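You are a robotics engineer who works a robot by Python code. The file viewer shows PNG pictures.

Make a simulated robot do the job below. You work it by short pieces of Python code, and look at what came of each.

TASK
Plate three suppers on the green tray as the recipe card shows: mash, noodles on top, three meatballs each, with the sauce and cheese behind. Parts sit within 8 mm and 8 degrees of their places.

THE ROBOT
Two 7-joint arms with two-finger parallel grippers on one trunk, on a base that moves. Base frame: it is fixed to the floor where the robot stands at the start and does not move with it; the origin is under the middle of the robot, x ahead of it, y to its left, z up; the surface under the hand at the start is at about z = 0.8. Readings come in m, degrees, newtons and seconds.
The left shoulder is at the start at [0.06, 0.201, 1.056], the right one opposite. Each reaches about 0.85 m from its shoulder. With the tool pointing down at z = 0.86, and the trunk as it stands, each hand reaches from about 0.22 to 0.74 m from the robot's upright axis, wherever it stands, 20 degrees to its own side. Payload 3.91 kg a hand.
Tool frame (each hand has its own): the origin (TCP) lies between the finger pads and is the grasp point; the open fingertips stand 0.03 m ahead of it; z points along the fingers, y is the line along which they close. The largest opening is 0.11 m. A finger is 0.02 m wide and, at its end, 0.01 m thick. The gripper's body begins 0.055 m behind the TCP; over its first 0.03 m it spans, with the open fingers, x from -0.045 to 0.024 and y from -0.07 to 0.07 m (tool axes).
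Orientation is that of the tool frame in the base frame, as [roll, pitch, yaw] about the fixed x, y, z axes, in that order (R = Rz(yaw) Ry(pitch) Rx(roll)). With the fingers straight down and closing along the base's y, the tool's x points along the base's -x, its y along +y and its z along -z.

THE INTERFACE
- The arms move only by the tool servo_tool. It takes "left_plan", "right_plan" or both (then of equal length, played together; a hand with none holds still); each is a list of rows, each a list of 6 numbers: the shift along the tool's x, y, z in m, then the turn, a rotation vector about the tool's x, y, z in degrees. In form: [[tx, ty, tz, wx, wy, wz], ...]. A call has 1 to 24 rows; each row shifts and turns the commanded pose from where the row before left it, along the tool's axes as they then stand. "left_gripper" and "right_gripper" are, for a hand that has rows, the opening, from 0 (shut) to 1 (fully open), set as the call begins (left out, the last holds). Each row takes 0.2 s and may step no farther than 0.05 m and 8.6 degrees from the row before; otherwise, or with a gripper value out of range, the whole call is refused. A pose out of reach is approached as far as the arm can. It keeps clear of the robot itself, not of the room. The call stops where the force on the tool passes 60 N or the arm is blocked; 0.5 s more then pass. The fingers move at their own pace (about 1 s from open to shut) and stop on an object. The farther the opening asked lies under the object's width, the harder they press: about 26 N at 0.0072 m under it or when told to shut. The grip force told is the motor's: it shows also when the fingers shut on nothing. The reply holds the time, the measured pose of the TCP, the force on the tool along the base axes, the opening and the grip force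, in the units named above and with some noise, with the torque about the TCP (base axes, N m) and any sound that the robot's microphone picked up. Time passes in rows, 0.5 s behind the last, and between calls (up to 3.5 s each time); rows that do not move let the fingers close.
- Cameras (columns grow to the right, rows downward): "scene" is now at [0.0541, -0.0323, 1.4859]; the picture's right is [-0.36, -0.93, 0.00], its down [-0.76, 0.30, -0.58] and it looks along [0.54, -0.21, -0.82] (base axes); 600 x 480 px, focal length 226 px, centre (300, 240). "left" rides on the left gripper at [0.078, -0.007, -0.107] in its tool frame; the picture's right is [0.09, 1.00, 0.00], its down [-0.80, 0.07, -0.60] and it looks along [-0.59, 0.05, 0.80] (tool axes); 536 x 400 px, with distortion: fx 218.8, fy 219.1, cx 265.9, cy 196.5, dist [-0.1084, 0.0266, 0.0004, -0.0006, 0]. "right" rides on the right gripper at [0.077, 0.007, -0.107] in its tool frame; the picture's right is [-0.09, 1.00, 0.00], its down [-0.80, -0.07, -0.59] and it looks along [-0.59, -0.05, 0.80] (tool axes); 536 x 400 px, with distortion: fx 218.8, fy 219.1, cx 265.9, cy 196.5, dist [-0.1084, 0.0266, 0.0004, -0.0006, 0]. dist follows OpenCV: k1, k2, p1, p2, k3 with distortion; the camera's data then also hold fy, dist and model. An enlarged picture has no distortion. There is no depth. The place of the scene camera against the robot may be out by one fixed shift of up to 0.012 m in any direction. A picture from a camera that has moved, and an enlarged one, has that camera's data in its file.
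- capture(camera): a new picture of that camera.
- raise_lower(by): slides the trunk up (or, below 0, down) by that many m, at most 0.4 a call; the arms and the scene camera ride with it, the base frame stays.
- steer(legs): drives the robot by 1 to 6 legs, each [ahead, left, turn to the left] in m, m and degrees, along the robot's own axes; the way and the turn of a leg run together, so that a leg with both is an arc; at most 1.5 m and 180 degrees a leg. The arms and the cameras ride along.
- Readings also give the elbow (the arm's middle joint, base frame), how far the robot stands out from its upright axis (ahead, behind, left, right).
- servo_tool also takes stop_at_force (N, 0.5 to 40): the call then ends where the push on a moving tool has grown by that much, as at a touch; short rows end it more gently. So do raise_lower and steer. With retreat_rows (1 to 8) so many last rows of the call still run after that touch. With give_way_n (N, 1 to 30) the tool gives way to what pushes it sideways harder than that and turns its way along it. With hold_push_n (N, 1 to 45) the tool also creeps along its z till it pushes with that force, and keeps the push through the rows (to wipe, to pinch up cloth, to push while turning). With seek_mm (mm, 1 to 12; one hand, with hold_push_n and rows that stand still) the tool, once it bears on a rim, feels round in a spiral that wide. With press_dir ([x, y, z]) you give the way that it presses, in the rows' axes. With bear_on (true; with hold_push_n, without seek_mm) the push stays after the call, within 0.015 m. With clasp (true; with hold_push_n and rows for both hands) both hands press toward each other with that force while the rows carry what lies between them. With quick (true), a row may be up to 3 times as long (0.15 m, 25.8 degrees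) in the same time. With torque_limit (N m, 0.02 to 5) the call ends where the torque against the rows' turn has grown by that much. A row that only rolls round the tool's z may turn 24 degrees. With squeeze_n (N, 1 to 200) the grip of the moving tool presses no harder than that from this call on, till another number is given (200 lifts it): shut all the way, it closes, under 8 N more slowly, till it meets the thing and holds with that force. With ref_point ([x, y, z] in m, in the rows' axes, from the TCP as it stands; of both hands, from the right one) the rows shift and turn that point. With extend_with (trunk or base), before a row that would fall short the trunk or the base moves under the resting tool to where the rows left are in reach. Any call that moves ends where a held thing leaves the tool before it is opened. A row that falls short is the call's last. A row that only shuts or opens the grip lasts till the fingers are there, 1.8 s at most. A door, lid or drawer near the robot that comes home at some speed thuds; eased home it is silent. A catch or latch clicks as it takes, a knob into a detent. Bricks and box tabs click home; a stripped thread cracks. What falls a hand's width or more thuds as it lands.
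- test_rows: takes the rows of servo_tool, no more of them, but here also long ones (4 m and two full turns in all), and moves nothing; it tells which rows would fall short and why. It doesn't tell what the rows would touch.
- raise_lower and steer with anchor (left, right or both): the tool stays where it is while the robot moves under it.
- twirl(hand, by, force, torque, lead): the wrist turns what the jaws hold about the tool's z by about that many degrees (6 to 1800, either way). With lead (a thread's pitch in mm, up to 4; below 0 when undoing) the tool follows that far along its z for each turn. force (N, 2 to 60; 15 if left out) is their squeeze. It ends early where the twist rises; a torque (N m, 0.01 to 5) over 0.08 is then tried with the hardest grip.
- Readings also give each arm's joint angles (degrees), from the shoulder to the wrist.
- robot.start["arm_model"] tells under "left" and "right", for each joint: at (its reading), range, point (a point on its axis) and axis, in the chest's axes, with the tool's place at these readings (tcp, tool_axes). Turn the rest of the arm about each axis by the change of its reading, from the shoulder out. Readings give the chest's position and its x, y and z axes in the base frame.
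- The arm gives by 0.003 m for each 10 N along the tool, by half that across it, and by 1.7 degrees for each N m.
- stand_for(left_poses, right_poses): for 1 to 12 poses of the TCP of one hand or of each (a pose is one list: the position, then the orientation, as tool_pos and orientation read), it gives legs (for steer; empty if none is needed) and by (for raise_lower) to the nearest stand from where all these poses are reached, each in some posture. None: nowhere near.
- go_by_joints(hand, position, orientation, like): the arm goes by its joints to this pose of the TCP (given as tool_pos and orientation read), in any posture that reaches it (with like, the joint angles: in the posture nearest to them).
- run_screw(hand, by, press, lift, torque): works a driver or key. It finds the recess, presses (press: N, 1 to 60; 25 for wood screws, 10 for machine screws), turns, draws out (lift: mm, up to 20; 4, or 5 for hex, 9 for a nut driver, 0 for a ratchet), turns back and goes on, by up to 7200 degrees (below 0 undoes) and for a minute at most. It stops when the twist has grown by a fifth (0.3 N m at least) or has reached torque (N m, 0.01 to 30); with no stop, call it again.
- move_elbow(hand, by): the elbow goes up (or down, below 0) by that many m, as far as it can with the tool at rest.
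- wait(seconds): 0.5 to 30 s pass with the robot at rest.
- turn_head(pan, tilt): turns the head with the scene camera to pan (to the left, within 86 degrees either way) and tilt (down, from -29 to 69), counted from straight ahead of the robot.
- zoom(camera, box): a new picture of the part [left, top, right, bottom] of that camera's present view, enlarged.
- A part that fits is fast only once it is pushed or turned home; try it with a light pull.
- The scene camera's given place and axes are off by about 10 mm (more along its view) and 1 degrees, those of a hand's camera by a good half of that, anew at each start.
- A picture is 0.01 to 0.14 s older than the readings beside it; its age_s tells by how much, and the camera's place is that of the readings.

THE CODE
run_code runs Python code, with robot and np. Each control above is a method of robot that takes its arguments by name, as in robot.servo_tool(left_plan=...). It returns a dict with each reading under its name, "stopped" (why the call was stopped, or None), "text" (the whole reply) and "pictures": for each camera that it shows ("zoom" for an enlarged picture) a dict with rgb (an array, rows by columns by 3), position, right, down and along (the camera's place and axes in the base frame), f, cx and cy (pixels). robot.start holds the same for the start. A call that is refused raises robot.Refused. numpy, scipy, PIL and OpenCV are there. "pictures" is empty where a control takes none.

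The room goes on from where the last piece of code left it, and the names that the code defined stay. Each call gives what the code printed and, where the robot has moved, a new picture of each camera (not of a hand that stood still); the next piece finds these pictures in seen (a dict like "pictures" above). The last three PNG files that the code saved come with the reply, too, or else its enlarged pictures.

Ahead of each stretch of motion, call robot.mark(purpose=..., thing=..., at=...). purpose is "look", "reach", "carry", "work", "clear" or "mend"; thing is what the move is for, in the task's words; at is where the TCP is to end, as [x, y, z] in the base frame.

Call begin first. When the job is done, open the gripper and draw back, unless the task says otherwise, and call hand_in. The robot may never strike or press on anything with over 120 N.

Request:
begin()

```text
The code runs in /workdir/runs/start0.
clock: 0.0
left_tool_pos: [0.4334, 0.1046, 1.1176]
left_orientation: [180.0, -0.1, -180.0]
left_ft_force: [-0.1, -0.6, -0.1]
left_torque: [0.02, -0.01, 0.02]
left_width: 0.11
left_finger_force: 0.1
left_joint angles: [-25.3, 20.5, 1.1, 88.2, -18.5, 81.0, 30.8]
left_elbow: [0.167, 0.2632, 1.3712]
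right_tool_pos: [0.3689, -0.2496, 1.0776]
right_orientation: [180.0, -0.1, 180.0]
right_ft_force: [-0.8, 0.3, 1.0]
right_torque: [0.01, 0.02, -0.01]
right_width: 0.1102
right_finger_force: 0.0
right_joint angles: [-10.3, 2.6, -4.5, 107.4, -20.7, 73.1, 12.4]
right_elbow: [0.0737, -0.3121, 1.3762]
trunk travel left (down, up): [-0.5, 0.09]
robot x, y, heading: [0.0018, -0.0009, -0.0]
stands out: [0.485, 0.287, 0.334, 0.381]
chest position: [0.0007, 0.0, 1.0557]
chest axes: [[1.0, 0.0, -0.0014], [0.0, 1.0, 0.0003], [0.0014, -0.0003, 1.0]]
head pan, tilt: [-21.2, 54.8]
at 0 s; pictures: scene, right, left
```

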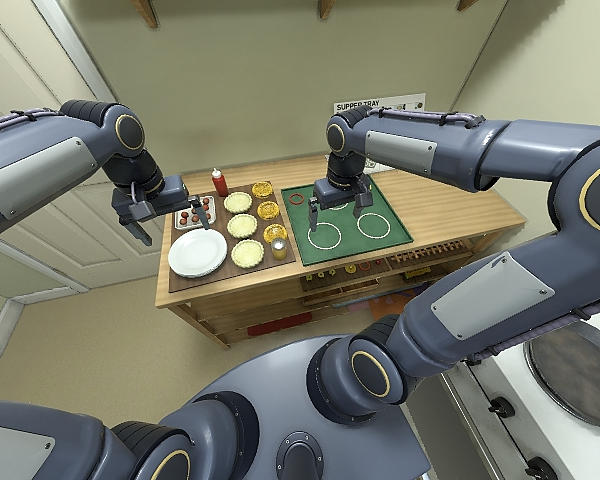

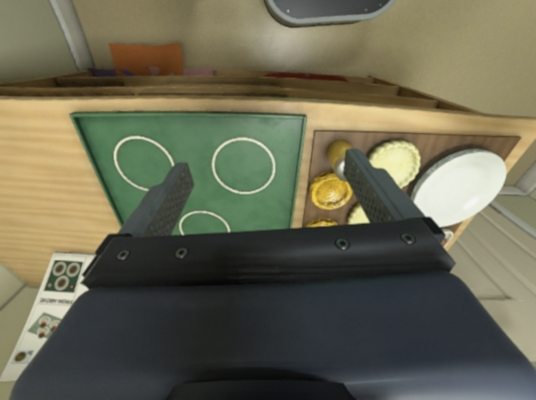

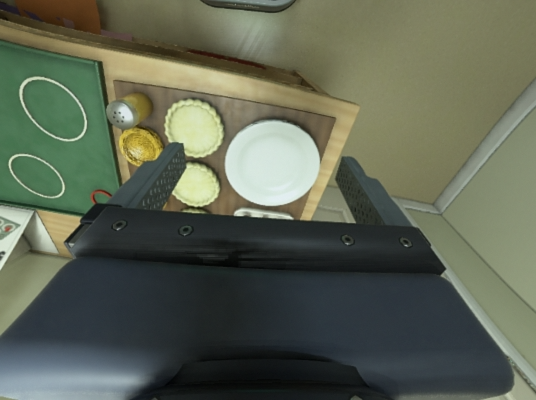

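```python
from PIL import Image
import cv2
def save(p,name):
    Image.fromarray(p['rgb']).save(name)
z=robot.zoom(camera="scene",box=[320,80,440,180]); save(z['pictures']['zoom'],'a.png')
z=robot.zoom(camera="scene",box=[155,160,305,300]); save(z['pictures']['zoom'],'b.png')
z=robot.zoom(camera="right",box=[0,240,120,390]); save(z['pictures']['zoom'],'c.png')
print({k:(v if k!='rgb' else v.shape) for k,v in z['pictures']['zoom'].items()})
print(robot.start.keys())
print(robot.start['arm_model'])
```

```text
{'position': array([ 0.29  , -0.2434,  1.1836]), 'right': array([8.790e-02, 9.961e-01, 7.000e-04]), 'down': array([ 0.8024, -0.0713,  0.5926]), 'along': array([ 0.5903, -0.0516, -0.8056]), 'f': 506.7, 'cx': 721.6, 'cy': -105.8, 'age_s': 0.046, 'rgb': (396, 536, 3)}
dict_keys(['stopped', 'text', 'clock', 'left_tool_pos', 'left_orientation', 'left_ft_force', 'left_torque', 'left_width', 'left_finger_force', 'left_joint angles', 'left_elbow', 'right_tool_pos', 'right_orientation', 'right_ft_force', 'right_torque', 'right_width', 'right_finger_force', 'right_joint angles', 'right_elbow', 'trunk travel left (down, up)', 'robot x, y, heading', 'stands out', 'chest position', 'chest axes', 'head pan, tilt', 'pictures', 'arm_model'])
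{'left': {'at': [-25.26, 20.48, 1.15, 88.16, -18.54, 81.04, 30.85], 'range': [[-129.0, 129.0], [-84.0, 118.0], [-147.0, 147.0], [2.0, 152.0], [-164.0, 164.0], [-115.0, 115.0], [-172.0, 172.0]], 'point': [[0.0587, 0.1465, -0.1509], [0.0585, 0.2018, 0.0002], [0.0905, 0.2201, 0.0947], [0.165, 0.263, 0.3151], [0.2497, 0.2125, 0.2997], [0.4297, 0.105, 0.2671], [0.4299, 0.105, 0.1971]], 'axis': [[-0.0013, 0.3432, 0.9393], [0.4272, 0.8494, -0.3098], [-0.3152, -0.1812, -0.9316], [0.4441, 0.8393, -0.3135], [-0.8484, 0.5065, 0.154], [0.5127, 0.8586, 0.0006], [-0.0019, 0.0004, 1.0]], 'slides': [False, False, False, False, False, False, False], 'tcp': [0.4301, 0.1049, 0.0621], 'tool_axes': [[-1.0, -0.0001, -0.0019], [-0.0001, 1.0, -0.0004], [0.0019, -0.0004, -1.0]]}, 'right': {'at': [-10.3, 2.62, -4.48, 107.44, -20.66, 73.13, 12.42], 'range': [[-129.0, 129.0], [-84.0, 118.0], [-147.0, 147.0], [2.0, 152.0], [-164.0, 164.0], [-115.0, 115.0], [-172.0, 172.0]], 'point': [[0.0587, -0.1459, -0.1508], [0.0585, -0.201, 0.0004], [0.0629, -0.235, 0.0958], [0.0733, -0.3141, 0.3186], [0.1666, -0.2936, 0.2897], [0.365, -0.2499, 0.2285], [0.3651, -0.2499, 0.1585]], 'axis': [[0.0013, 0.3426, -0.9395], [-0.1792, 0.9244, 0.3368], [0.0437, -0.3345, 0.9414], [-0.1019, 0.9359, 0.3373], [0.9351, 0.2058, -0.2886], [-0.2151, 0.9766, -0.0005], [0.0018, -0.0001, -1.0]], 'slides': [False, False, False, False, False, False, False], 'tcp': [0.3654, -0.2499, 0.0235], 'tool_axes': [[-1.0, 0.0001, -0.0018], [0.0001, 1.0, -0.0001], [0.0018, -0.0001, -1.0]]}}
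at 0 s; pictures: a.png, b.png, c.png
```

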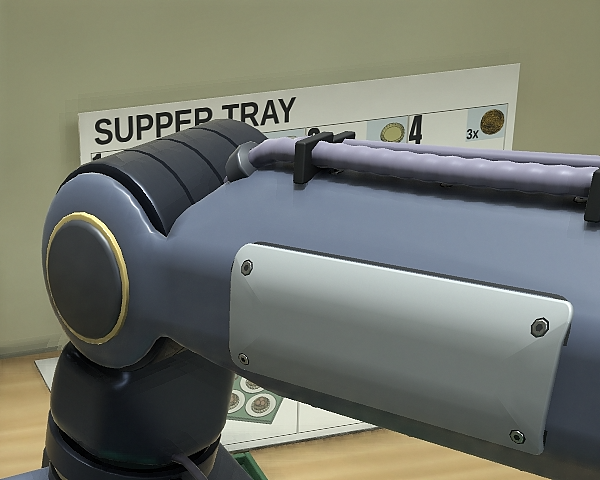

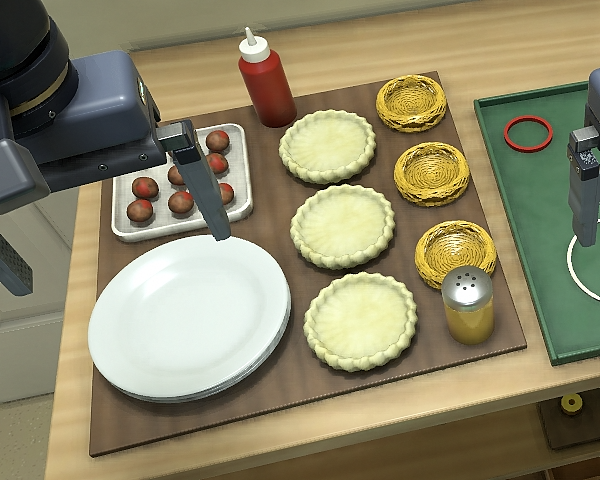

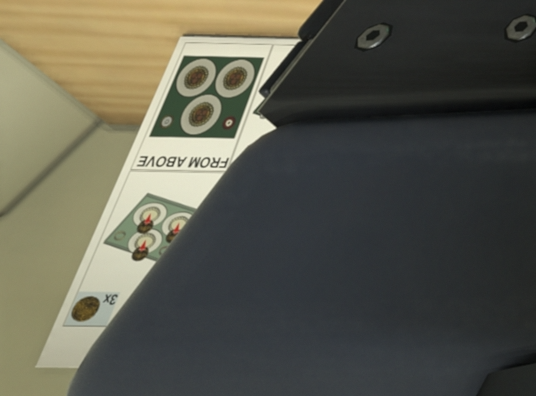

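```python
from scipy.spatial.transform import Rotation as Rot
def ray(p,u,v):
    if 'dist' in p and p.get('dist') is not None and np.any(np.array(p['dist'])!=0):
        K=np.array([[p['f'],0,p['cx']],[0,p.get('fy',p['f']),p['cy']],[0,0,1.]])
        xy=cv2.undistortPointsIter(np.array([[[u,v]]],float),K,np.array(p['dist'],float),None,None,(cv2.TERM_CRITERIA_COUNT|cv2.TERM_CRITERIA_EPS,100,1e-9))[0,0]
    else:
        xy=((u-p['cx'])/p['f'],(v-p['cy'])/p.get('fy',p['f']))
    d=np.array(p['right'])*xy[0]+np.array(p['down'])*xy[1]+np.array(p['along'])
    return np.array(p['position'],float),d/np.linalg.norm(d)
def onz(p,u,v,z):
    o,d=ray(p,u,v); return o+d*(z-o[2])/d[2]
def proj(p,X):
    X=np.atleast_2d(X)-np.array(p['position'])
    c=np.stack([X@np.array(p['right']),X@np.array(p['down']),X@np.array(p['along'])],1)
    x=c[:,0]/c[:,2];y=c[:,1]/c[:,2]
    if 'dist' in p and p.get('dist') is not None:
        k1,k2,p1,p2,k3=p['dist']; r2=x*x+y*y; s=1+k1*r2+k2*r2*r2+k3*r2**3
        x,y=x*s+2*p1*x*y+p2*(r2+2*x*x), y*s+p1*(r2+2*y*y)+2*p2*x*y
    return np.stack([p['f']*x+p['cx'],p.get('fy',p['f'])*y+p['cy']],1)
def tri(obs):
    A=np.zeros((3,3));b=np.zeros(3)
    rs=[ray(*o) for o in obs]
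    for o,d in rs:
        M=np.eye(3)-np.outer(d,d);A+=M;b+=M@o
    X=np.linalg.solve(A,b)
    return X,[round(float(np.linalg.norm(np.cross(X-o,d))),4) for o,d in rs]
S0=robot.start['pictures']
for k,p in S0.items(): print(k,{a:b for a,b in p.items() if a!='rgb'})
s=S0['scene']
for n,(u,v) in dict(plate=(198,253),m1=(247,254),m2=(242,226),m3=(238,202),n1=(275,234),n2=(268,210),n3=(262,190),cheese=(279,252),sauce=(223,193),r1=(324,236),r2=(373,226),red=(296,199),tFL=(303,265),tFR=(413,241),tBL=(281,189),mb=(195,213)).items():
    print(n,onz(s,u,v,0.8).round(3))
z=robot.zoom(camera="left",box=[90,70,340,250]); save(z['pictures']['zoom'],'a.png');ZL0=z['pictures']['zoom']
z=robot.zoom(camera="right",box=[60,90,320,260]); save(z['pictures']['zoom'],'b.png');ZR0=z['pictures']['zoom']
z=robot.zoom(camera="scene",box=[270,160,420,280]); save(z['pictures']['zoom'],'c.png');ZS0=z['pictures']['zoom']
```

```text
scene {'position': array([ 0.0541, -0.0323,  1.4859]), 'right': array([-3.612e-01, -9.325e-01,  2.000e-04]), 'down': array([-0.7628,  0.2953, -0.5752]), 'along': array([ 0.5363, -0.2079, -0.818 ]), 'f': 226.3, 'cx': 300.0, 'cy': 240.0, 'age_s': 0.028}
right {'position': array([ 0.29  , -0.2434,  1.1836]), 'right': array([8.790e-02, 9.961e-01, 7.000e-04]), 'down': array([ 0.8024, -0.0713,  0.5926]), 'along': array([ 0.5903, -0.0516, -0.8056]), 'f': 218.8, 'cx': 265.9, 'cy': 196.5, 'fy': 219.1, 'dist': array([-0.1084,  0.0266,  0.0004, -0.0006,  0.    ]), 'model': 'radial', 'age_s': 0.046}
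left {'position': array([0.3561, 0.0967, 1.2241]), 'right': array([-8.97e-02,  9.96e-01,  4.00e-04]), 'down': array([0.8017, 0.0719, 0.5933]), 'along': array([ 0.5908,  0.0535, -0.805 ]), 'f': 218.8, 'cx': 265.9, 'cy': 196.5, 'fy': 219.1, 'dist': array([-0.1084,  0.0266,  0.0004, -0.0006,  0.    ]), 'model': 'radial', 'age_s': 0.055}
plate [0.582 0.153 0.8  ]
m1 [ 0.515 -0.009  0.8  ]
m2 [ 0.647 -0.021  0.8  ]
m3 [ 0.78  -0.034  0.8  ]
n1 [ 0.564 -0.129  0.8  ]
n2 [ 0.691 -0.139  0.8  ]
n3 [ 0.814 -0.148  0.8  ]
cheese [ 0.482 -0.118  0.8  ]
sauce [0.857 0.015 0.8  ]
r1 [ 0.488 -0.297  0.8  ]
r2 [ 0.464 -0.494  0.8  ]
red [ 0.708 -0.268  0.8  ]
tFL [ 0.402 -0.178  0.8  ]
tFR [ 0.349 -0.594  0.8  ]
tBL [ 0.79  -0.228  0.8  ]
mb [0.782 0.141 0.8  ]
at 0 s; pictures: a.png, b.png, c.png
```

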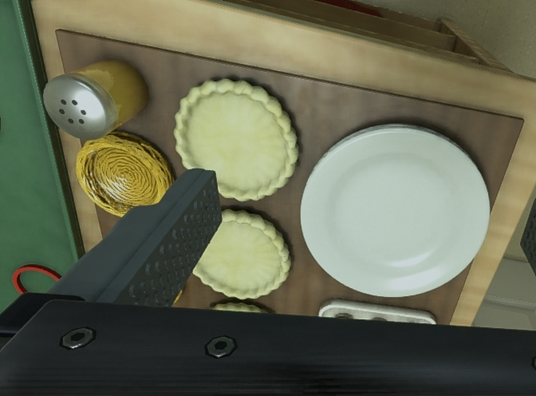

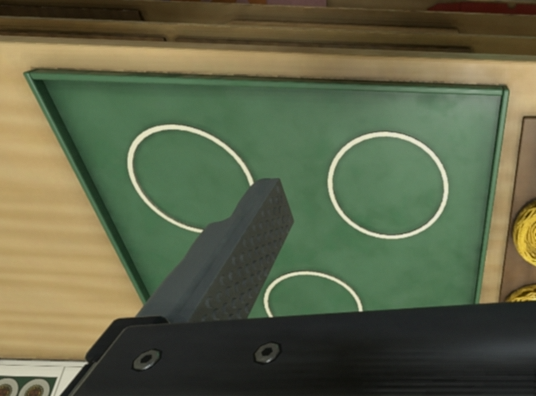

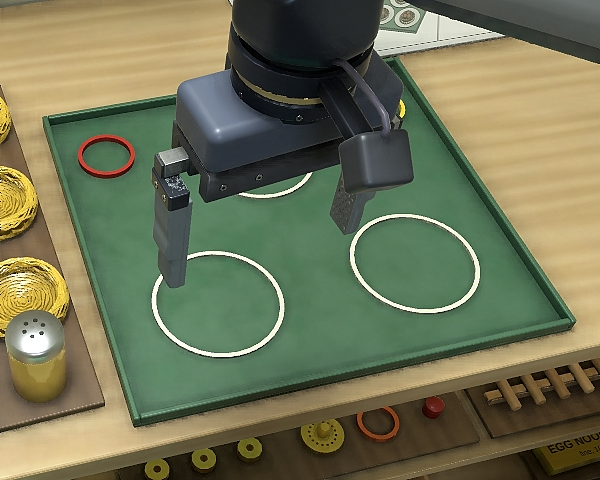

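```python
ZB=robot.zoom(camera="scene",box=[155,160,305,300])['pictures']['zoom']
print('board FL',tri([(ZB,90,455),(ZL0,523,118)]))
print('board FR',tri([(ZB,526,346),(ZL0,56,29),(ZR0,524,117)]))
print('tray FL',tri([(ZS0,133,420),(ZR0,508,87)]))
print('tray FR',tri([(ZS0,576,319),(ZR0,25,72)]))
print('ring1',tri([(ZS0,217,303),(ZR0,388,184)]))
print('ring2',tri([(ZS0,415,262),(ZR0,190,177)]))
print('cheese top',tri([(ZB,467,283),(ZL0,73,108)]))
print('plate',tri([(ZB,190,315),(ZL0,395,211)]))
print('m1',tri([(ZB,360,319),(ZL0,236,141)]))
print('n1',tri([(ZB,455,255),(ZL0,125,174)]))
```

```text
board FL (array([0.46464367, 0.25012597, 0.79863334]), [0.0072, 0.0072])
board FR (array([ 0.42625467, -0.16630169,  0.80758906]), [0.0072, 0.0042, 0.0034])
tray FL (array([ 0.40568568, -0.18118169,  0.7912443 ]), [0.0005, 0.0005])
tray FR (array([ 0.34996576, -0.59735   ,  0.80803579]), [0.0022, 0.0022])
ring1 (array([ 0.50520599, -0.30923091,  0.77319375]), [0.0008, 0.0008])
ring2 (array([ 0.45435862, -0.48948402,  0.81946138]), [0.0036, 0.0036])
cheese top (array([ 0.46057666, -0.11797971,  0.89462681]), [0.0034, 0.0034])
plate (array([0.53323209, 0.12875018, 0.87412974]), [0.0049, 0.0049])
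m1 (array([ 0.49152342, -0.01592817,  0.84624829]), [0.0046, 0.0046])
n1 (array([ 0.53433743, -0.12452066,  0.84202422]), [0.0033, 0.0033])
at 0 s; pictures: 008_zoom.png
```

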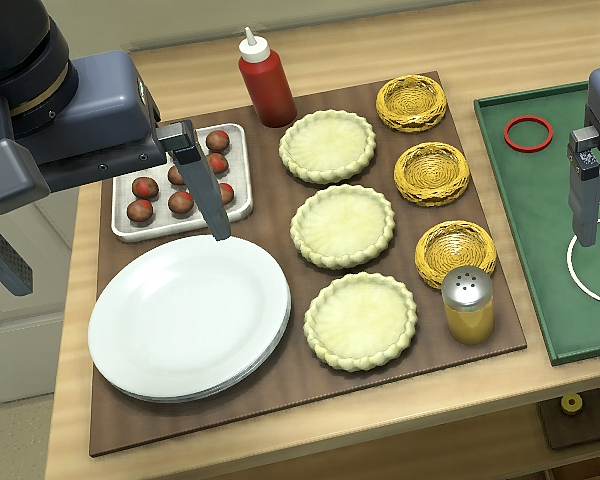

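```python
z=robot.zoom(camera="scene",box=[162,222,237,282]); save(z['pictures']['zoom'],'a.png');ZP=z['pictures']['zoom']
z=robot.zoom(camera="left",box=[215,108,335,208]); save(z['pictures']['zoom'],'b.png');ZPL=z['pictures']['zoom']
z=robot.zoom(camera="right",box=[400,135,520,235]); save(z['pictures']['zoom'],'c.png');ZPR=z['pictures']['zoom']
```

```text
at 0 s; pictures: a.png, b.png, c.png
```

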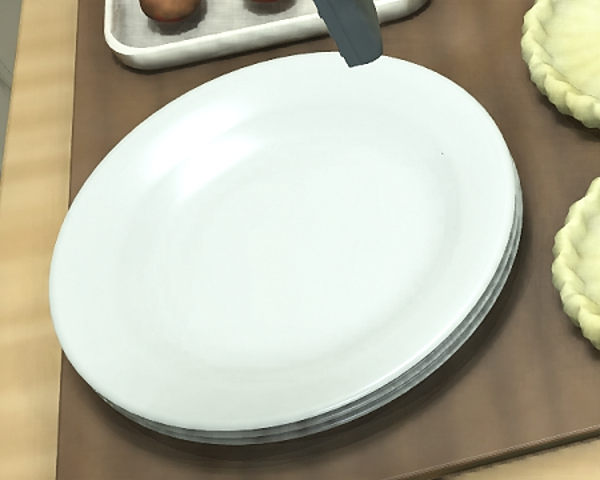

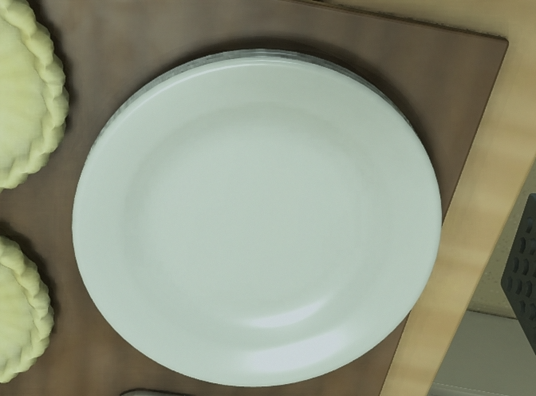

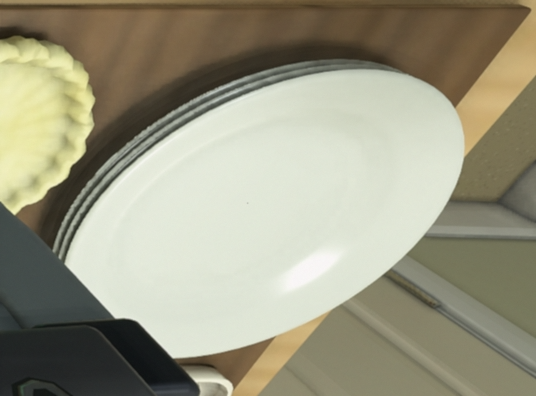

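```python
z=robot.zoom(camera="right",box=[408,160,458,200]); save(z['pictures']['zoom'],'a.png');ZPR2=z['pictures']['zoom']
z=robot.zoom(camera="scene",box=[195,252,232,282]); save(z['pictures']['zoom'],'b.png');ZP2=z['pictures']['zoom']
from scipy.optimize import least_squares
def circfit(P):
    P=np.array(P)[:,:2]
    A=np.c_[2*P,np.ones(len(P))];b=(P**2).sum(1)
    s=np.linalg.lstsq(A,b,rcond=None)[0];r=np.sqrt(s[2]+s[0]**2+s[1]**2)
    return s[:2],r,np.std(np.linalg.norm(P-s[:2],axis=1))
ptsL=[(72,225),(100,134),(180,72),(262,56),(350,80),(420,150),(441,222),(410,311),(330,370),(250,386),(170,368),(100,310)]
ptsS=[(50,280),(85,180),(180,93),(310,52),(430,70),(500,130),(517,200),(470,310),(370,392),(230,430),(120,405),(65,350)]
ptsR=[(65,262),(130,165),(240,96),(350,69),(430,85),(464,140),(440,222),(370,287),(270,338),(180,357)]
for zz in (0.82,0.83,0.84,0.85,0.86):
    print(zz,[ (np.round(c,4),round(r,4),round(e,4)) for c,r,e in [circfit([onz(p,u,v,zz) for u,v in pts]) for p,pts in ((ZPL,ptsL),(ZP,ptsS),(ZPR,ptsR))]])
print(ZPR2['f'],ZP2['f'])
```

```text
0.82 [(array([0.5787, 0.1302]), np.float64(0.0995), np.float64(0.0006)), (array([0.5785, 0.1467]), np.float64(0.0979), np.float64(0.0007)), (array([0.5864, 0.1581]), np.float64(0.1018), np.float64(0.0013))]
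0.83 [(array([0.5732, 0.1294]), np.float64(0.097), np.float64(0.0006)), (array([0.5707, 0.144 ]), np.float64(0.0964), np.float64(0.0007)), (array([0.5783, 0.147 ]), np.float64(0.099), np.float64(0.0013))]
0.84 [(array([0.5677, 0.1285]), np.float64(0.0946), np.float64(0.0006)), (array([0.5628, 0.1413]), np.float64(0.0949), np.float64(0.0007)), (array([0.5701, 0.136 ]), np.float64(0.0962), np.float64(0.0013))]
0.85 [(array([0.5622, 0.1277]), np.float64(0.0921), np.float64(0.0006)), (array([0.5549, 0.1386]), np.float64(0.0935), np.float64(0.0006)), (array([0.562 , 0.1249]), np.float64(0.0934), np.float64(0.0012))]
0.86 [(array([0.5567, 0.1269]), np.float64(0.0896), np.float64(0.0006)), (array([0.547 , 0.1359]), np.float64(0.092), np.float64(0.0006)), (array([0.5538, 0.1139]), np.float64(0.0906), np.float64(0.0012))]
1951.4 3620.3
at 0 s; pictures: a.png, b.png
```

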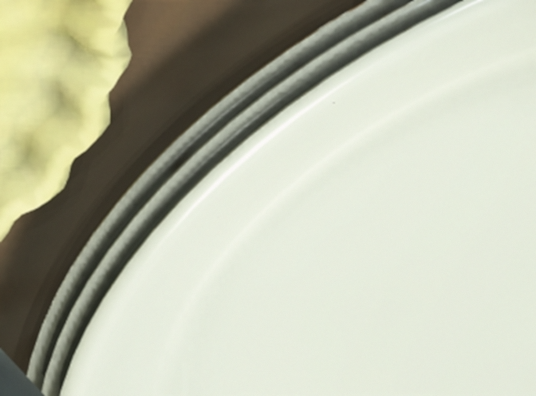

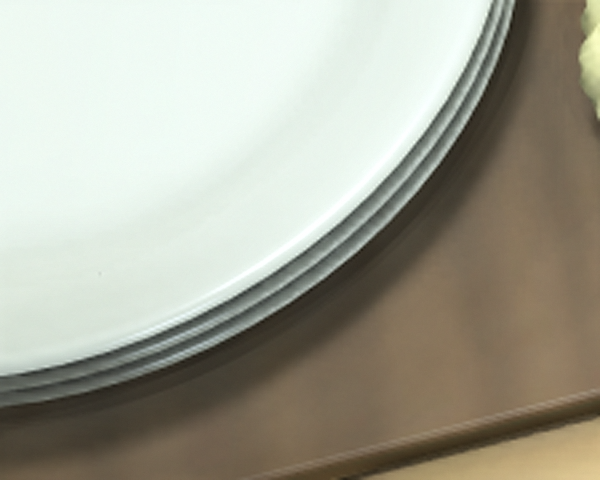

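```python
z=robot.zoom(camera="scene",box=[130,260,600,480]); save(z['pictures']['zoom'],'a.png');ZA=z['pictures']['zoom']
z=robot.zoom(camera="right",box=[180,0,480,140]); save(z['pictures']['zoom'],'b.png');ZRb=z['pictures']['zoom']
z=robot.zoom(camera="left",box=[100,0,400,140]); save(z['pictures']['zoom'],'c.png');ZLb=z['pictures']['zoom']
for zz in (0.0,0.8,0.9):
    print(zz,[onz(s,u,v,zz).round(3) for u,v in ((445,372),(470,365),(500,350),(530,470),(156,306),(526,222),(186,176),(230,347))])
```

```text
0.0 [array([-0.126, -0.848,  0.   ]), array([-0.151, -1.008,  0.   ]), array([-0.154, -1.235,  0.   ]), array([-0.588, -0.939,  0.   ]), array([0.874, 0.678, 0.   ]), array([ 0.509, -2.27 ,  0.   ]), array([2.172, 0.372, 0.   ]), array([0.446, 0.268, 0.   ])]
0.8 [array([-0.029, -0.409,  0.8  ]), array([-0.04 , -0.482,  0.8  ]), array([-0.042, -0.588,  0.8  ]), array([-0.242, -0.451,  0.8  ]), array([0.432, 0.296, 0.8  ]), array([ 0.264, -1.065,  0.8  ]), array([1.032, 0.154, 0.8  ]), array([0.235, 0.106, 0.8  ])]
0.9 [array([-0.017, -0.354,  0.9  ]), array([-0.027, -0.417,  0.9  ]), array([-0.028, -0.507,  0.9  ]), array([-0.199, -0.39 ,  0.9  ]), array([0.377, 0.248, 0.9  ]), array([ 0.233, -0.915,  0.9  ]), array([0.889, 0.127, 0.9  ]), array([0.209, 0.086, 0.9  ])]
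at 0 s; pictures: a.png, b.png, c.png
```

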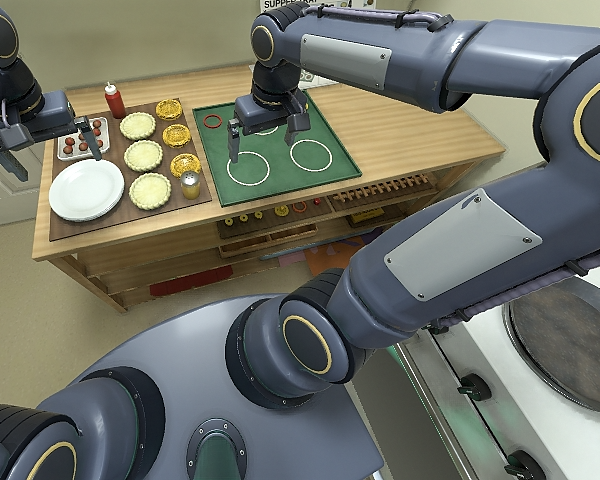

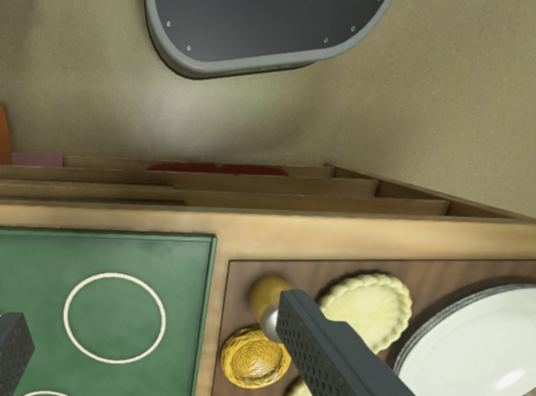

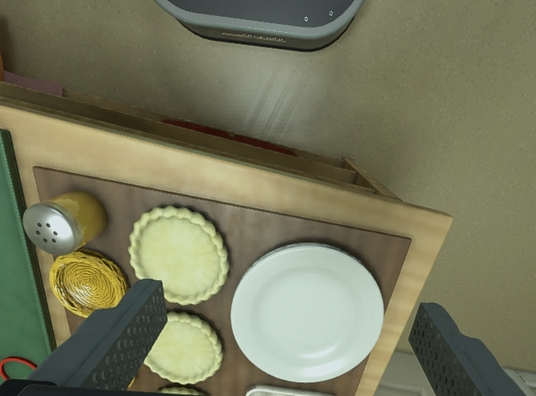

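```python
print('base screws',tri([(ZRb,325,40),(ZLb,306,19)]),tri([(ZRb,352,28),(ZLb,331,13)]))
for zz in (0.1,0.2,0.3):
    print(zz,[onz(ZRb,u,v,zz).round(3)[:2] for u,v in ((146,10),(160,50),(200,72),(260,68),(330,58),(385,10))])
for nm,pp,pts in (('r3',ZR0,[(266,302),(280,280),(310,273),(340,283),(360,308)]),('r1',ZR0,[(331,181),(350,143),(387,133),(425,147),(446,188),(425,226),(390,237),(350,222)]),('r2',ZR0,[(130,160),(145,132),(175,126),(215,139),(250,180),(200,231),(150,205)]),
    ('r1s',ZS0,[(154,300),(200,253),(250,262),(282,305),(260,345),(222,355),(175,340)]),('r2s',ZS0,[(352,255),(370,221),(405,215),(450,231),(477,270),(460,303),(425,311),(375,292)])):
    print(nm,circfit([onz(pp,u,v,0.805) for u,v in pts]))
print('red',onz(ZS0,106,156,0.807),'yellow',onz(ZS0,385,105,0.807))
print('tray',[onz(ZS0,u,v,0.815).round(3) for u,v in ((133,420),(576,319),(43,117),(398,57))])
print('board',[onz(ZB,u,v,0.808).round(3) for u,v in ((90,455),(526,346),(437,71))])
print('table',[onz(ZRb,u,v,0.80).round(3) for u,v in ((0,205),(270,214),(535,226))],[onz(ZLb,u,v,0.80).round(3) for u,v in ((0,98),(452,218))])
```

```text
base screws (array([0.21119766, 0.10267977, 0.26541013]), [0.0003, 0.0003]) (array([0.19854274, 0.15033458, 0.26557077]), [0.0003, 0.0003])
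0.1 [array([ 0.113, -0.237]), array([ 0.181, -0.211]), array([ 0.228, -0.119]), array([0.233, 0.022]), array([0.229, 0.183]), array([0.159, 0.286])]
0.2 [array([ 0.129, -0.237]), array([ 0.191, -0.214]), array([ 0.233, -0.13 ]), array([ 0.238, -0.002]), array([0.235, 0.144]), array([0.171, 0.238])]
0.3 [array([ 0.145, -0.238]), array([ 0.201, -0.217]), array([ 0.239, -0.142]), array([ 0.243, -0.027]), array([0.24 , 0.104]), array([0.183, 0.189])]
r3 (array([ 0.65768172, -0.42635668]), np.float64(0.05960126462527971), np.float64(0.0004934318971902817))
r1 (array([ 0.49364308, -0.30494521]), np.float64(0.06010257929579866), np.float64(0.0006369179522875517))
r2 (array([ 0.46924266, -0.50387353]), np.float64(0.060303333996286644), np.float64(0.0005051194639024262))
r1s (array([ 0.48701539, -0.29775511]), np.float64(0.059473663949760947), np.float64(0.000517434985953012))
r2s (array([ 0.46319941, -0.49459058]), np.float64(0.059164104680675345), np.float64(0.0013125952215955238))
red [ 0.70096906 -0.26721414  0.807     ] yellow [ 0.66368252 -0.58142198  0.807     ]
tray [array([ 0.394, -0.176,  0.815]), array([ 0.346, -0.589,  0.815]), array([ 0.773, -0.222,  0.815]), array([ 0.721, -0.63 ,  0.815])]
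board [array([0.459, 0.254, 0.808]), array([ 0.422, -0.16 ,  0.808]), array([ 0.851, -0.196,  0.808])]
table [array([ 0.354, -0.402,  0.8  ]), array([ 0.387, -0.128,  0.8  ]), array([0.423, 0.151, 0.8  ])] [array([ 0.373, -0.188,  0.8  ]), array([0.44 , 0.283, 0.8  ])]
at 0 s; pictures: none, as the robot has not moved
```

```python
last=robot.start
LOG=[]
def upd(r):
    global last
    last=dict(last); last.update({k:v for k,v in r.items() if k!='pictures'})
    return r
def pose(h,r=None):
    r=r or last
    return np.array(r[h+'_tool_pos'],float),Rot.from_euler('xyz',r[h+'_orientation'],degrees=True).as_matrix()
robot.mark(purpose="reach",thing="plates",at=[0.47,-0.39,1.08])
r=upd(robot.steer(legs=[[0.097,-0.094,-7]]))
print(r['text'])
```

```text
clock: 1.6
left_tool_pos: [0.533, -0.0489, 1.1164]
left_orientation: [179.9, -0.1, 173.3]
left_ft_force: [-0.7, 0.7, 0.5]
left_torque: [-0.01, -0.02, 0.0]
left_width: 0.11
left_finger_force: 0.1
left_joint angles: [-25.3, 20.5, 1.1, 88.1, -18.5, 81.1, 30.8]
left_elbow: [0.2874, 0.1405, 1.3727]
right_tool_pos: [0.4275, -0.3927, 1.0774]
right_orientation: [179.8, -0.1, 173.1]
right_ft_force: [-0.1, 0.0, -0.2]
right_torque: [0.03, 0.01, -0.02]
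right_width: 0.1102
right_finger_force: 0.0
right_joint angles: [-10.3, 2.7, -4.5, 107.3, -20.6, 73.2, 12.4]
right_elbow: [0.1294, -0.4197, 1.3742]
trunk travel left (down, up): [-0.5, 0.09]
robot x, y, heading: [0.0928, -0.0986, -6.8]
stands out: [0.485, 0.287, 0.334, 0.382]
chest position: [0.0919, -0.1004, 1.055]
chest axes: [[0.9929, -0.1188, -0.0018], [0.1188, 0.9929, 0.0006], [0.0017, -0.0008, 1.0]]
head pan, tilt: [-21.2, 54.8]
at 2 s; pictures: scene, right, left
```

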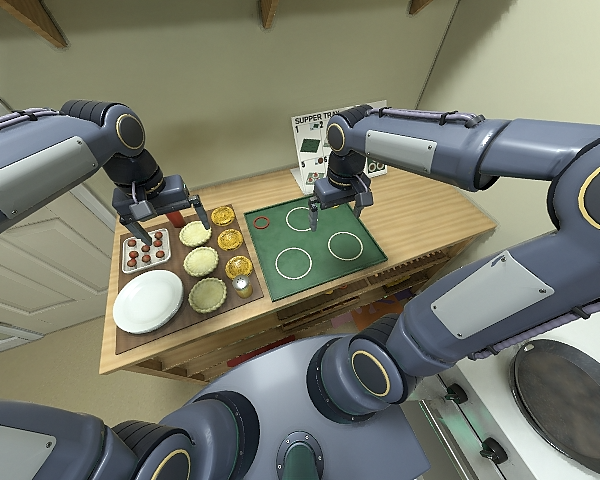

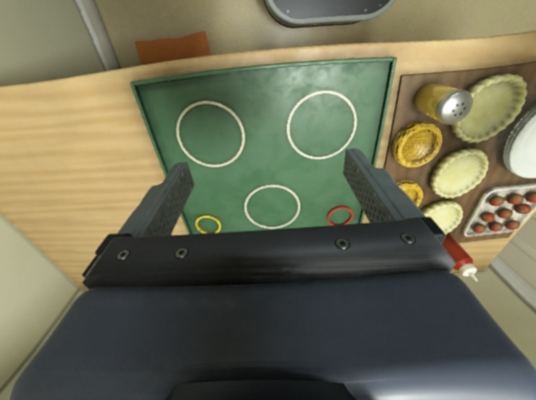

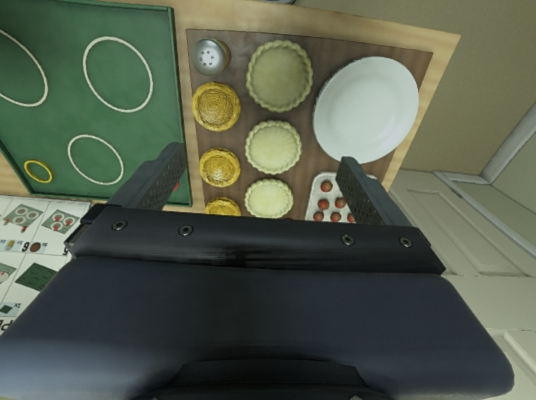

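```python
S1=dict(seen); P1=dict(last)
def zm(cam,box,name=None):
    p=robot.zoom(camera=cam,box=[int(b) for b in box])['pictures']['zoom']
    if name: save(p,name)
    return p
Z1s_tray=zm("scene",[235,180,395,308],'a.png')
Z1r_tray=zm("right",[120,40,410,256],'b.png')
Z1l_tray=zm("left",[0,0,270,215],'c.png')
```

```text
at 2 s; pictures: a.png, b.png, c.png
```

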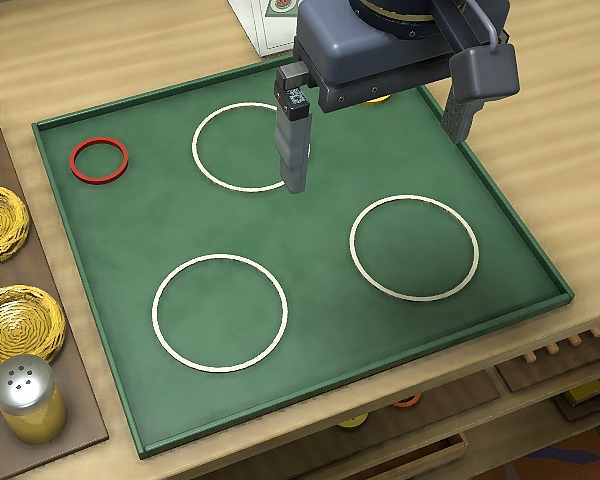

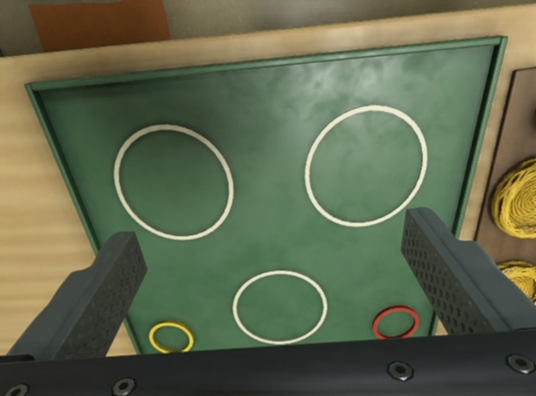

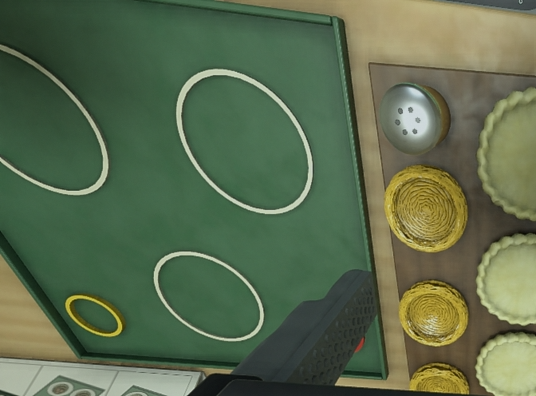

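```python
Z1s_board=zm("scene",[90,195,290,360],'a.png')
Z1r_board=zm("right",[370,55,536,290],'b.png')
Z1l_board=zm("left",[180,10,470,230],'c.png')
```

```text
at 2 s; pictures: a.png, b.png, c.png
```

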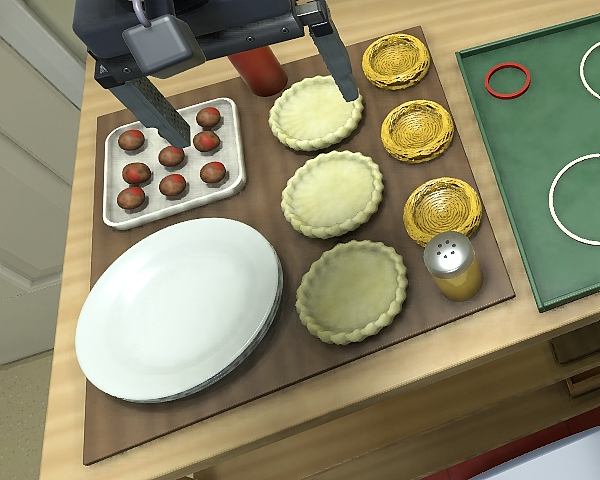

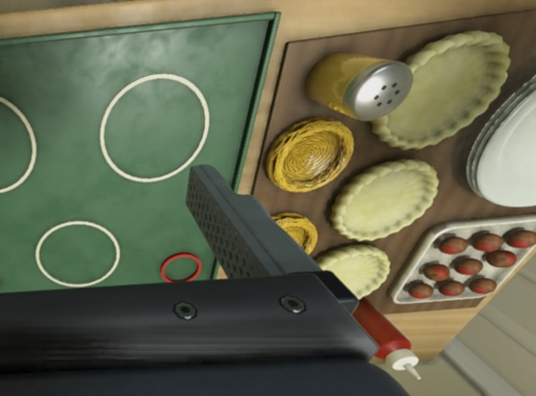

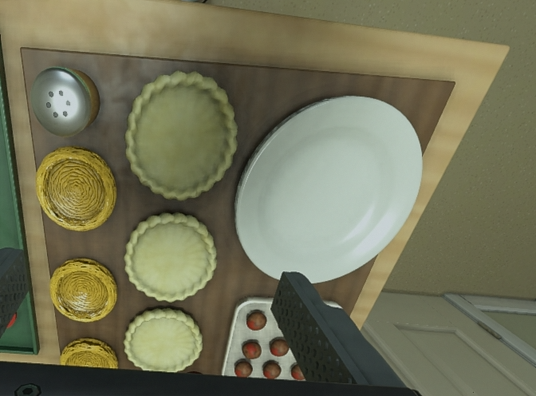

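```python
a=zm("scene",[280,95,400,200],'a.png')
a=zm("left",[0,190,130,340]); Image.fromarray(a['rgb'][::-1,::-1]).save('b.png')
a=zm("scene",[115,222,180,278],'c.png');Z1s_mb=a
```

```text
at 2 s; pictures: a.png, b.png, c.png
```

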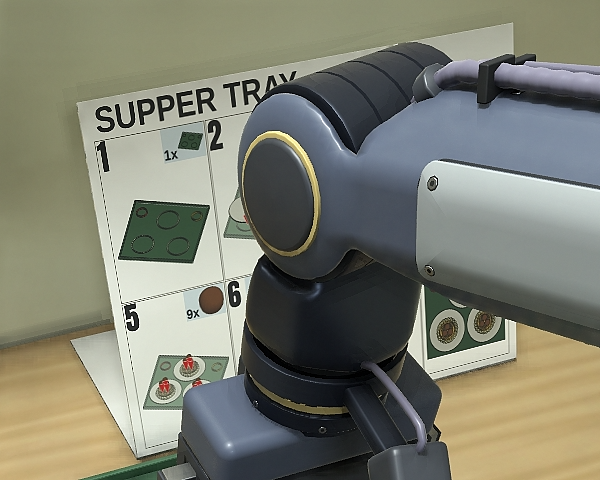

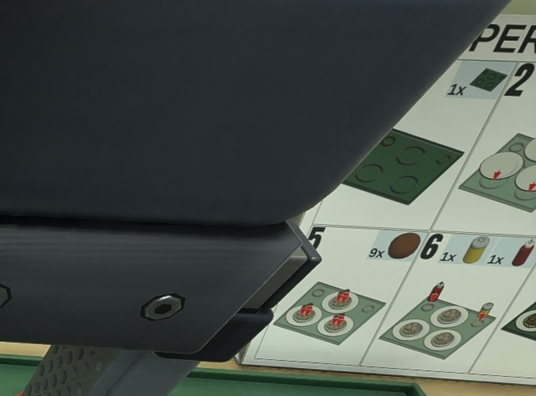

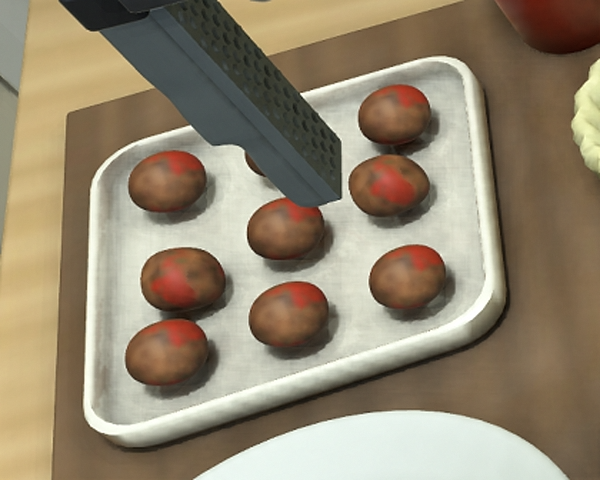

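```python
Z1r_f1=zm("right",[150,150,214,214],'a.png')
Z1r_f2=zm("right",[330,136,394,200],'b.png')
Z1s_fr=zm("scene",[295,185,375,245],'c.png')
def toolpt(h,r,x):
    p,R=pose(h,r); return p+R@np.array(x,float)
for nm,pp in (('f1',Z1r_f1),('f2',Z1r_f2),('s',Z1s_fr)):
    print(nm,[(x,y,proj(pp,toolpt('right',P1,[x,y,0.03])).round(0)[0].tolist()) for y in (-0.065,-0.055,0.055,0.065) for x in (0.01,-0.01)])
```

```text
f1 [(0.01, -0.065, [222.0, 92.0]), (-0.01, -0.065, [275.0, 230.0]), (0.01, -0.055, [303.0, 86.0]), (-0.01, -0.055, [351.0, 225.0]), (0.01, 0.055, [1237.0, 11.0]), (-0.01, 0.055, [1218.0, 161.0]), (0.01, 0.065, [1326.0, 4.0]), (-0.01, 0.065, [1300.0, 155.0])]
f2 [(0.01, -0.065, [-874.0, 181.0]), (-0.01, -0.065, [-822.0, 317.0]), (0.01, -0.055, [-793.0, 174.0]), (-0.01, -0.055, [-747.0, 312.0]), (0.01, 0.055, [129.0, 101.0]), (-0.01, 0.055, [110.0, 249.0]), (0.01, 0.065, [217.0, 94.0]), (-0.01, 0.065, [191.0, 243.0])]
s [(0.01, -0.065, [486.0, 240.0]), (-0.01, -0.065, [458.0, 200.0]), (0.01, -0.055, [461.0, 248.0]), (-0.01, -0.055, [432.0, 207.0]), (0.01, 0.055, [165.0, 339.0]), (-0.01, 0.055, [141.0, 295.0]), (0.01, 0.065, [137.0, 347.0]), (-0.01, 0.065, [113.0, 303.0])]
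at 2 s; pictures: a.png, b.png, c.png
```

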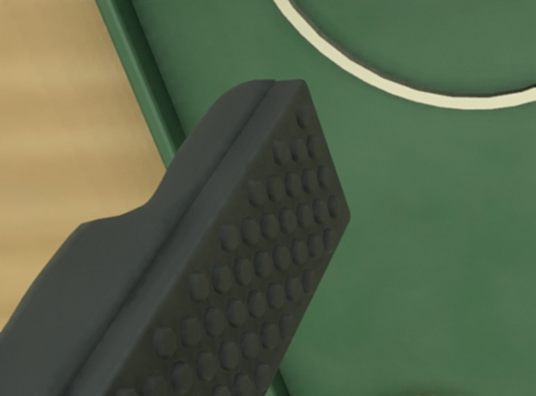

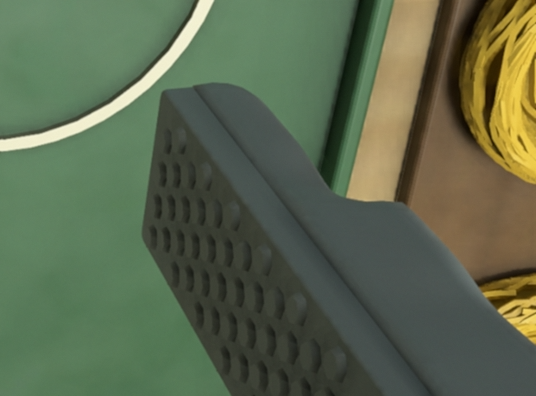

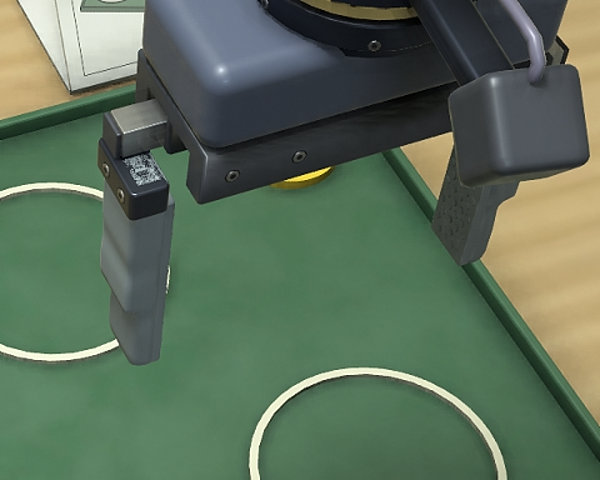

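```python
Z1l_f1=zm("left",[140,128,204,192],'a.png')
Z1l_f2=zm("left",[322,142,386,206],'b.png')
Z1s_fl=zm("scene",[125,190,215,258],'c.png')
for nm,pp in (('f1',Z1l_f1),('f2',Z1l_f2),('s',Z1s_fl)):
    print(nm,[(x,y,proj(pp,toolpt('left',P1,[x,y,0.03])).round(0)[0].tolist()) for y in (-0.065,-0.055,0.055,0.065) for x in (0.01,-0.01)])
```

```text
f1 [(0.01, -0.065, [275.0, 161.0]), (-0.01, -0.065, [303.0, 309.0]), (0.01, -0.055, [363.0, 168.0]), (-0.01, -0.055, [385.0, 315.0]), (0.01, 0.055, [1296.0, 239.0]), (-0.01, 0.055, [1250.0, 377.0]), (0.01, 0.065, [1377.0, 245.0]), (-0.01, 0.065, [1326.0, 382.0])]
f2 [(0.01, -0.065, [-844.0, 73.0]), (-0.01, -0.065, [-816.0, 223.0]), (0.01, -0.055, [-755.0, 80.0]), (-0.01, -0.055, [-734.0, 229.0]), (0.01, 0.055, [186.0, 153.0]), (-0.01, 0.055, [140.0, 291.0]), (0.01, 0.065, [269.0, 159.0]), (-0.01, 0.065, [217.0, 297.0])]
s [(0.01, -0.065, [577.0, 255.0]), (-0.01, -0.065, [568.0, 213.0]), (0.01, -0.055, [547.0, 263.0]), (-0.01, -0.055, [539.0, 221.0]), (0.01, 0.055, [199.0, 361.0]), (-0.01, 0.055, [198.0, 314.0]), (0.01, 0.065, [166.0, 370.0]), (-0.01, 0.065, [165.0, 323.0])]
at 2 s; pictures: a.png, b.png, c.png
```

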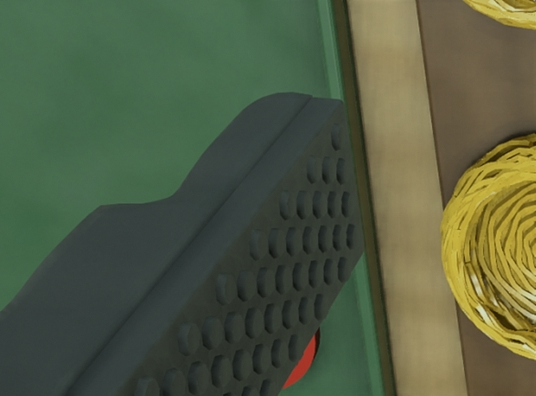

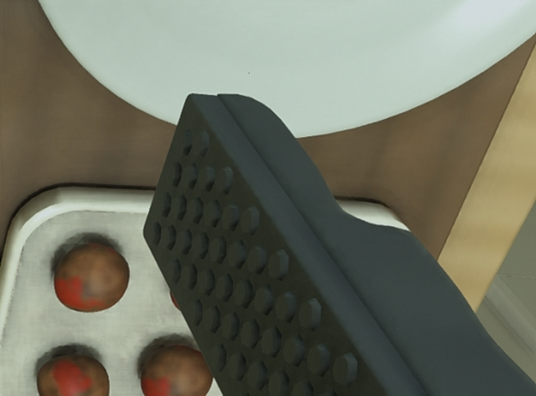

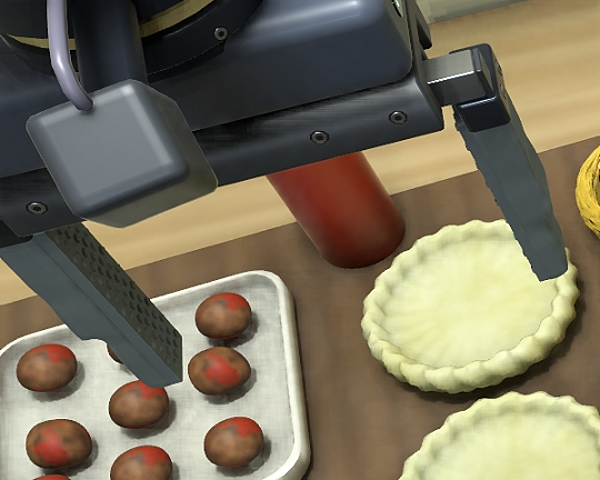

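```python
from scipy.ndimage import map_coordinates, gaussian_filter
CAL={'scene':np.zeros(6),'left':np.zeros(6),'right':np.zeros(6)}
def cor(p,cam,c=None):
    c=CAL[cam] if c is None else c
    A=np.stack([p['right'],p['down'],p['along']],1).astype(float)
    U,_,Vt=np.linalg.svd(A);A=U@Vt
    q=dict(p); B=A@Rot.from_rotvec(c[:3]).as_matrix()
    q['position']=np.array(p['position'],float)+A@c[3:6]
    q['right'],q['down'],q['along']=B[:,0],B[:,1],B[:,2]
    return q
def circ(c,r,z,n=72):
    t=np.linspace(0,2*np.pi,n,endpoint=False)
    return np.stack([c[0]+r*np.cos(t),c[1]+r*np.sin(t),np.full(n,z)],1)
def ring_pts(p,c,r,z,kind='white',win=0.016):
    im=p['rgb'].astype(float)
    if kind=='white': g=im[...,0]
    elif kind=='red': g=im[...,0]-im[...,1]
    else: g=im[...,0]-im[...,2]
    g=gaussian_filter(g,0.7); out=[]
    for t in np.linspace(0,2*np.pi,60,endpoint=False):
        rr=np.linspace(r-win,r+win,161)
        X=np.stack([c[0]+rr*np.cos(t),c[1]+rr*np.sin(t),np.full(len(rr),z)],1)
        uv=proj(p,X)
        if uv.min()<1 or uv[:,0].max()>g.shape[1]-2 or uv[:,1].max()>g.shape[0]-2: continue
        v=map_coordinates(g,[uv[:,1],uv[:,0]],order=1)
        k=v.argmax(); bg=np.median(v)
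        if v[k]-bg<50: continue
        th=(v[k]+bg)/2; a=k;b=k
        while a>0 and v[a-1]>th:a-=1
        while b<160 and v[b+1]>th:b+=1
        w=(b-a)*2*win/160
        if a==0 or b==160 or w<0.002 or w>0.007: continue
        out.append((uv[a]+uv[b])/2)
    return np.array(out)
RINGS={'r1':(0.490,-0.301),'r2':(0.466,-0.499),'r3':(0.655,-0.423)}
ringobs=[]
for cam,pp in (('scene',ZS0),('right',ZR0),('scene',Z1s_tray),('right',Z1r_tray),('left',Z1l_tray),('left',S0['left'])):
    for k,c in RINGS.items():
        u=ring_pts(pp,c,0.06,0.807,win=0.02)
        if len(u)>8:
            cf=circfit([onz(pp,a,b,0.807) for a,b in u]); print(cam,k,len(u),cf[0].round(4),round(cf[1],4),round(cf[2],4))
            ringobs.append((cam,pp,k,u))
```

```text
scene r1 54 [ 0.4862 -0.297 ] 0.0592 0.0002
scene r2 60 [ 0.4619 -0.4933] 0.059 0.0003
scene r3 15 [ 0.6494 -0.4215] 0.0625 0.0039
right r1 60 [ 0.493  -0.3051] 0.0596 0.0001
right r2 44 [ 0.4684 -0.5025] 0.0596 0.0001
right r3 33 [ 0.655  -0.4257] 0.0597 0.0001
scene r1 60 [ 0.4885 -0.2983] 0.0595 0.0002
scene r2 60 [ 0.4641 -0.4953] 0.0592 0.0002
scene r3 40 [ 0.6492 -0.4165] 0.0589 0.0002
right r1 60 [ 0.4966 -0.3035] 0.0603 0.0001
right r2 60 [ 0.4716 -0.5032] 0.0603 0.0001
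right r3 60 [ 0.6606 -0.4255] 0.0605 0.0001
left r1 60 [ 0.4881 -0.3088] 0.0598 0.0001
left r2 37 [ 0.4619 -0.508 ] 0.0603 0.0001
left r3 60 [ 0.6499 -0.4319] 0.0601 0.0002
left r1 55 [ 0.4902 -0.3122] 0.06 0.0002
left r3 25 [ 0.6529 -0.4357] 0.0601 0.0002
at 2 s; pictures: none, as the robot has not moved
```

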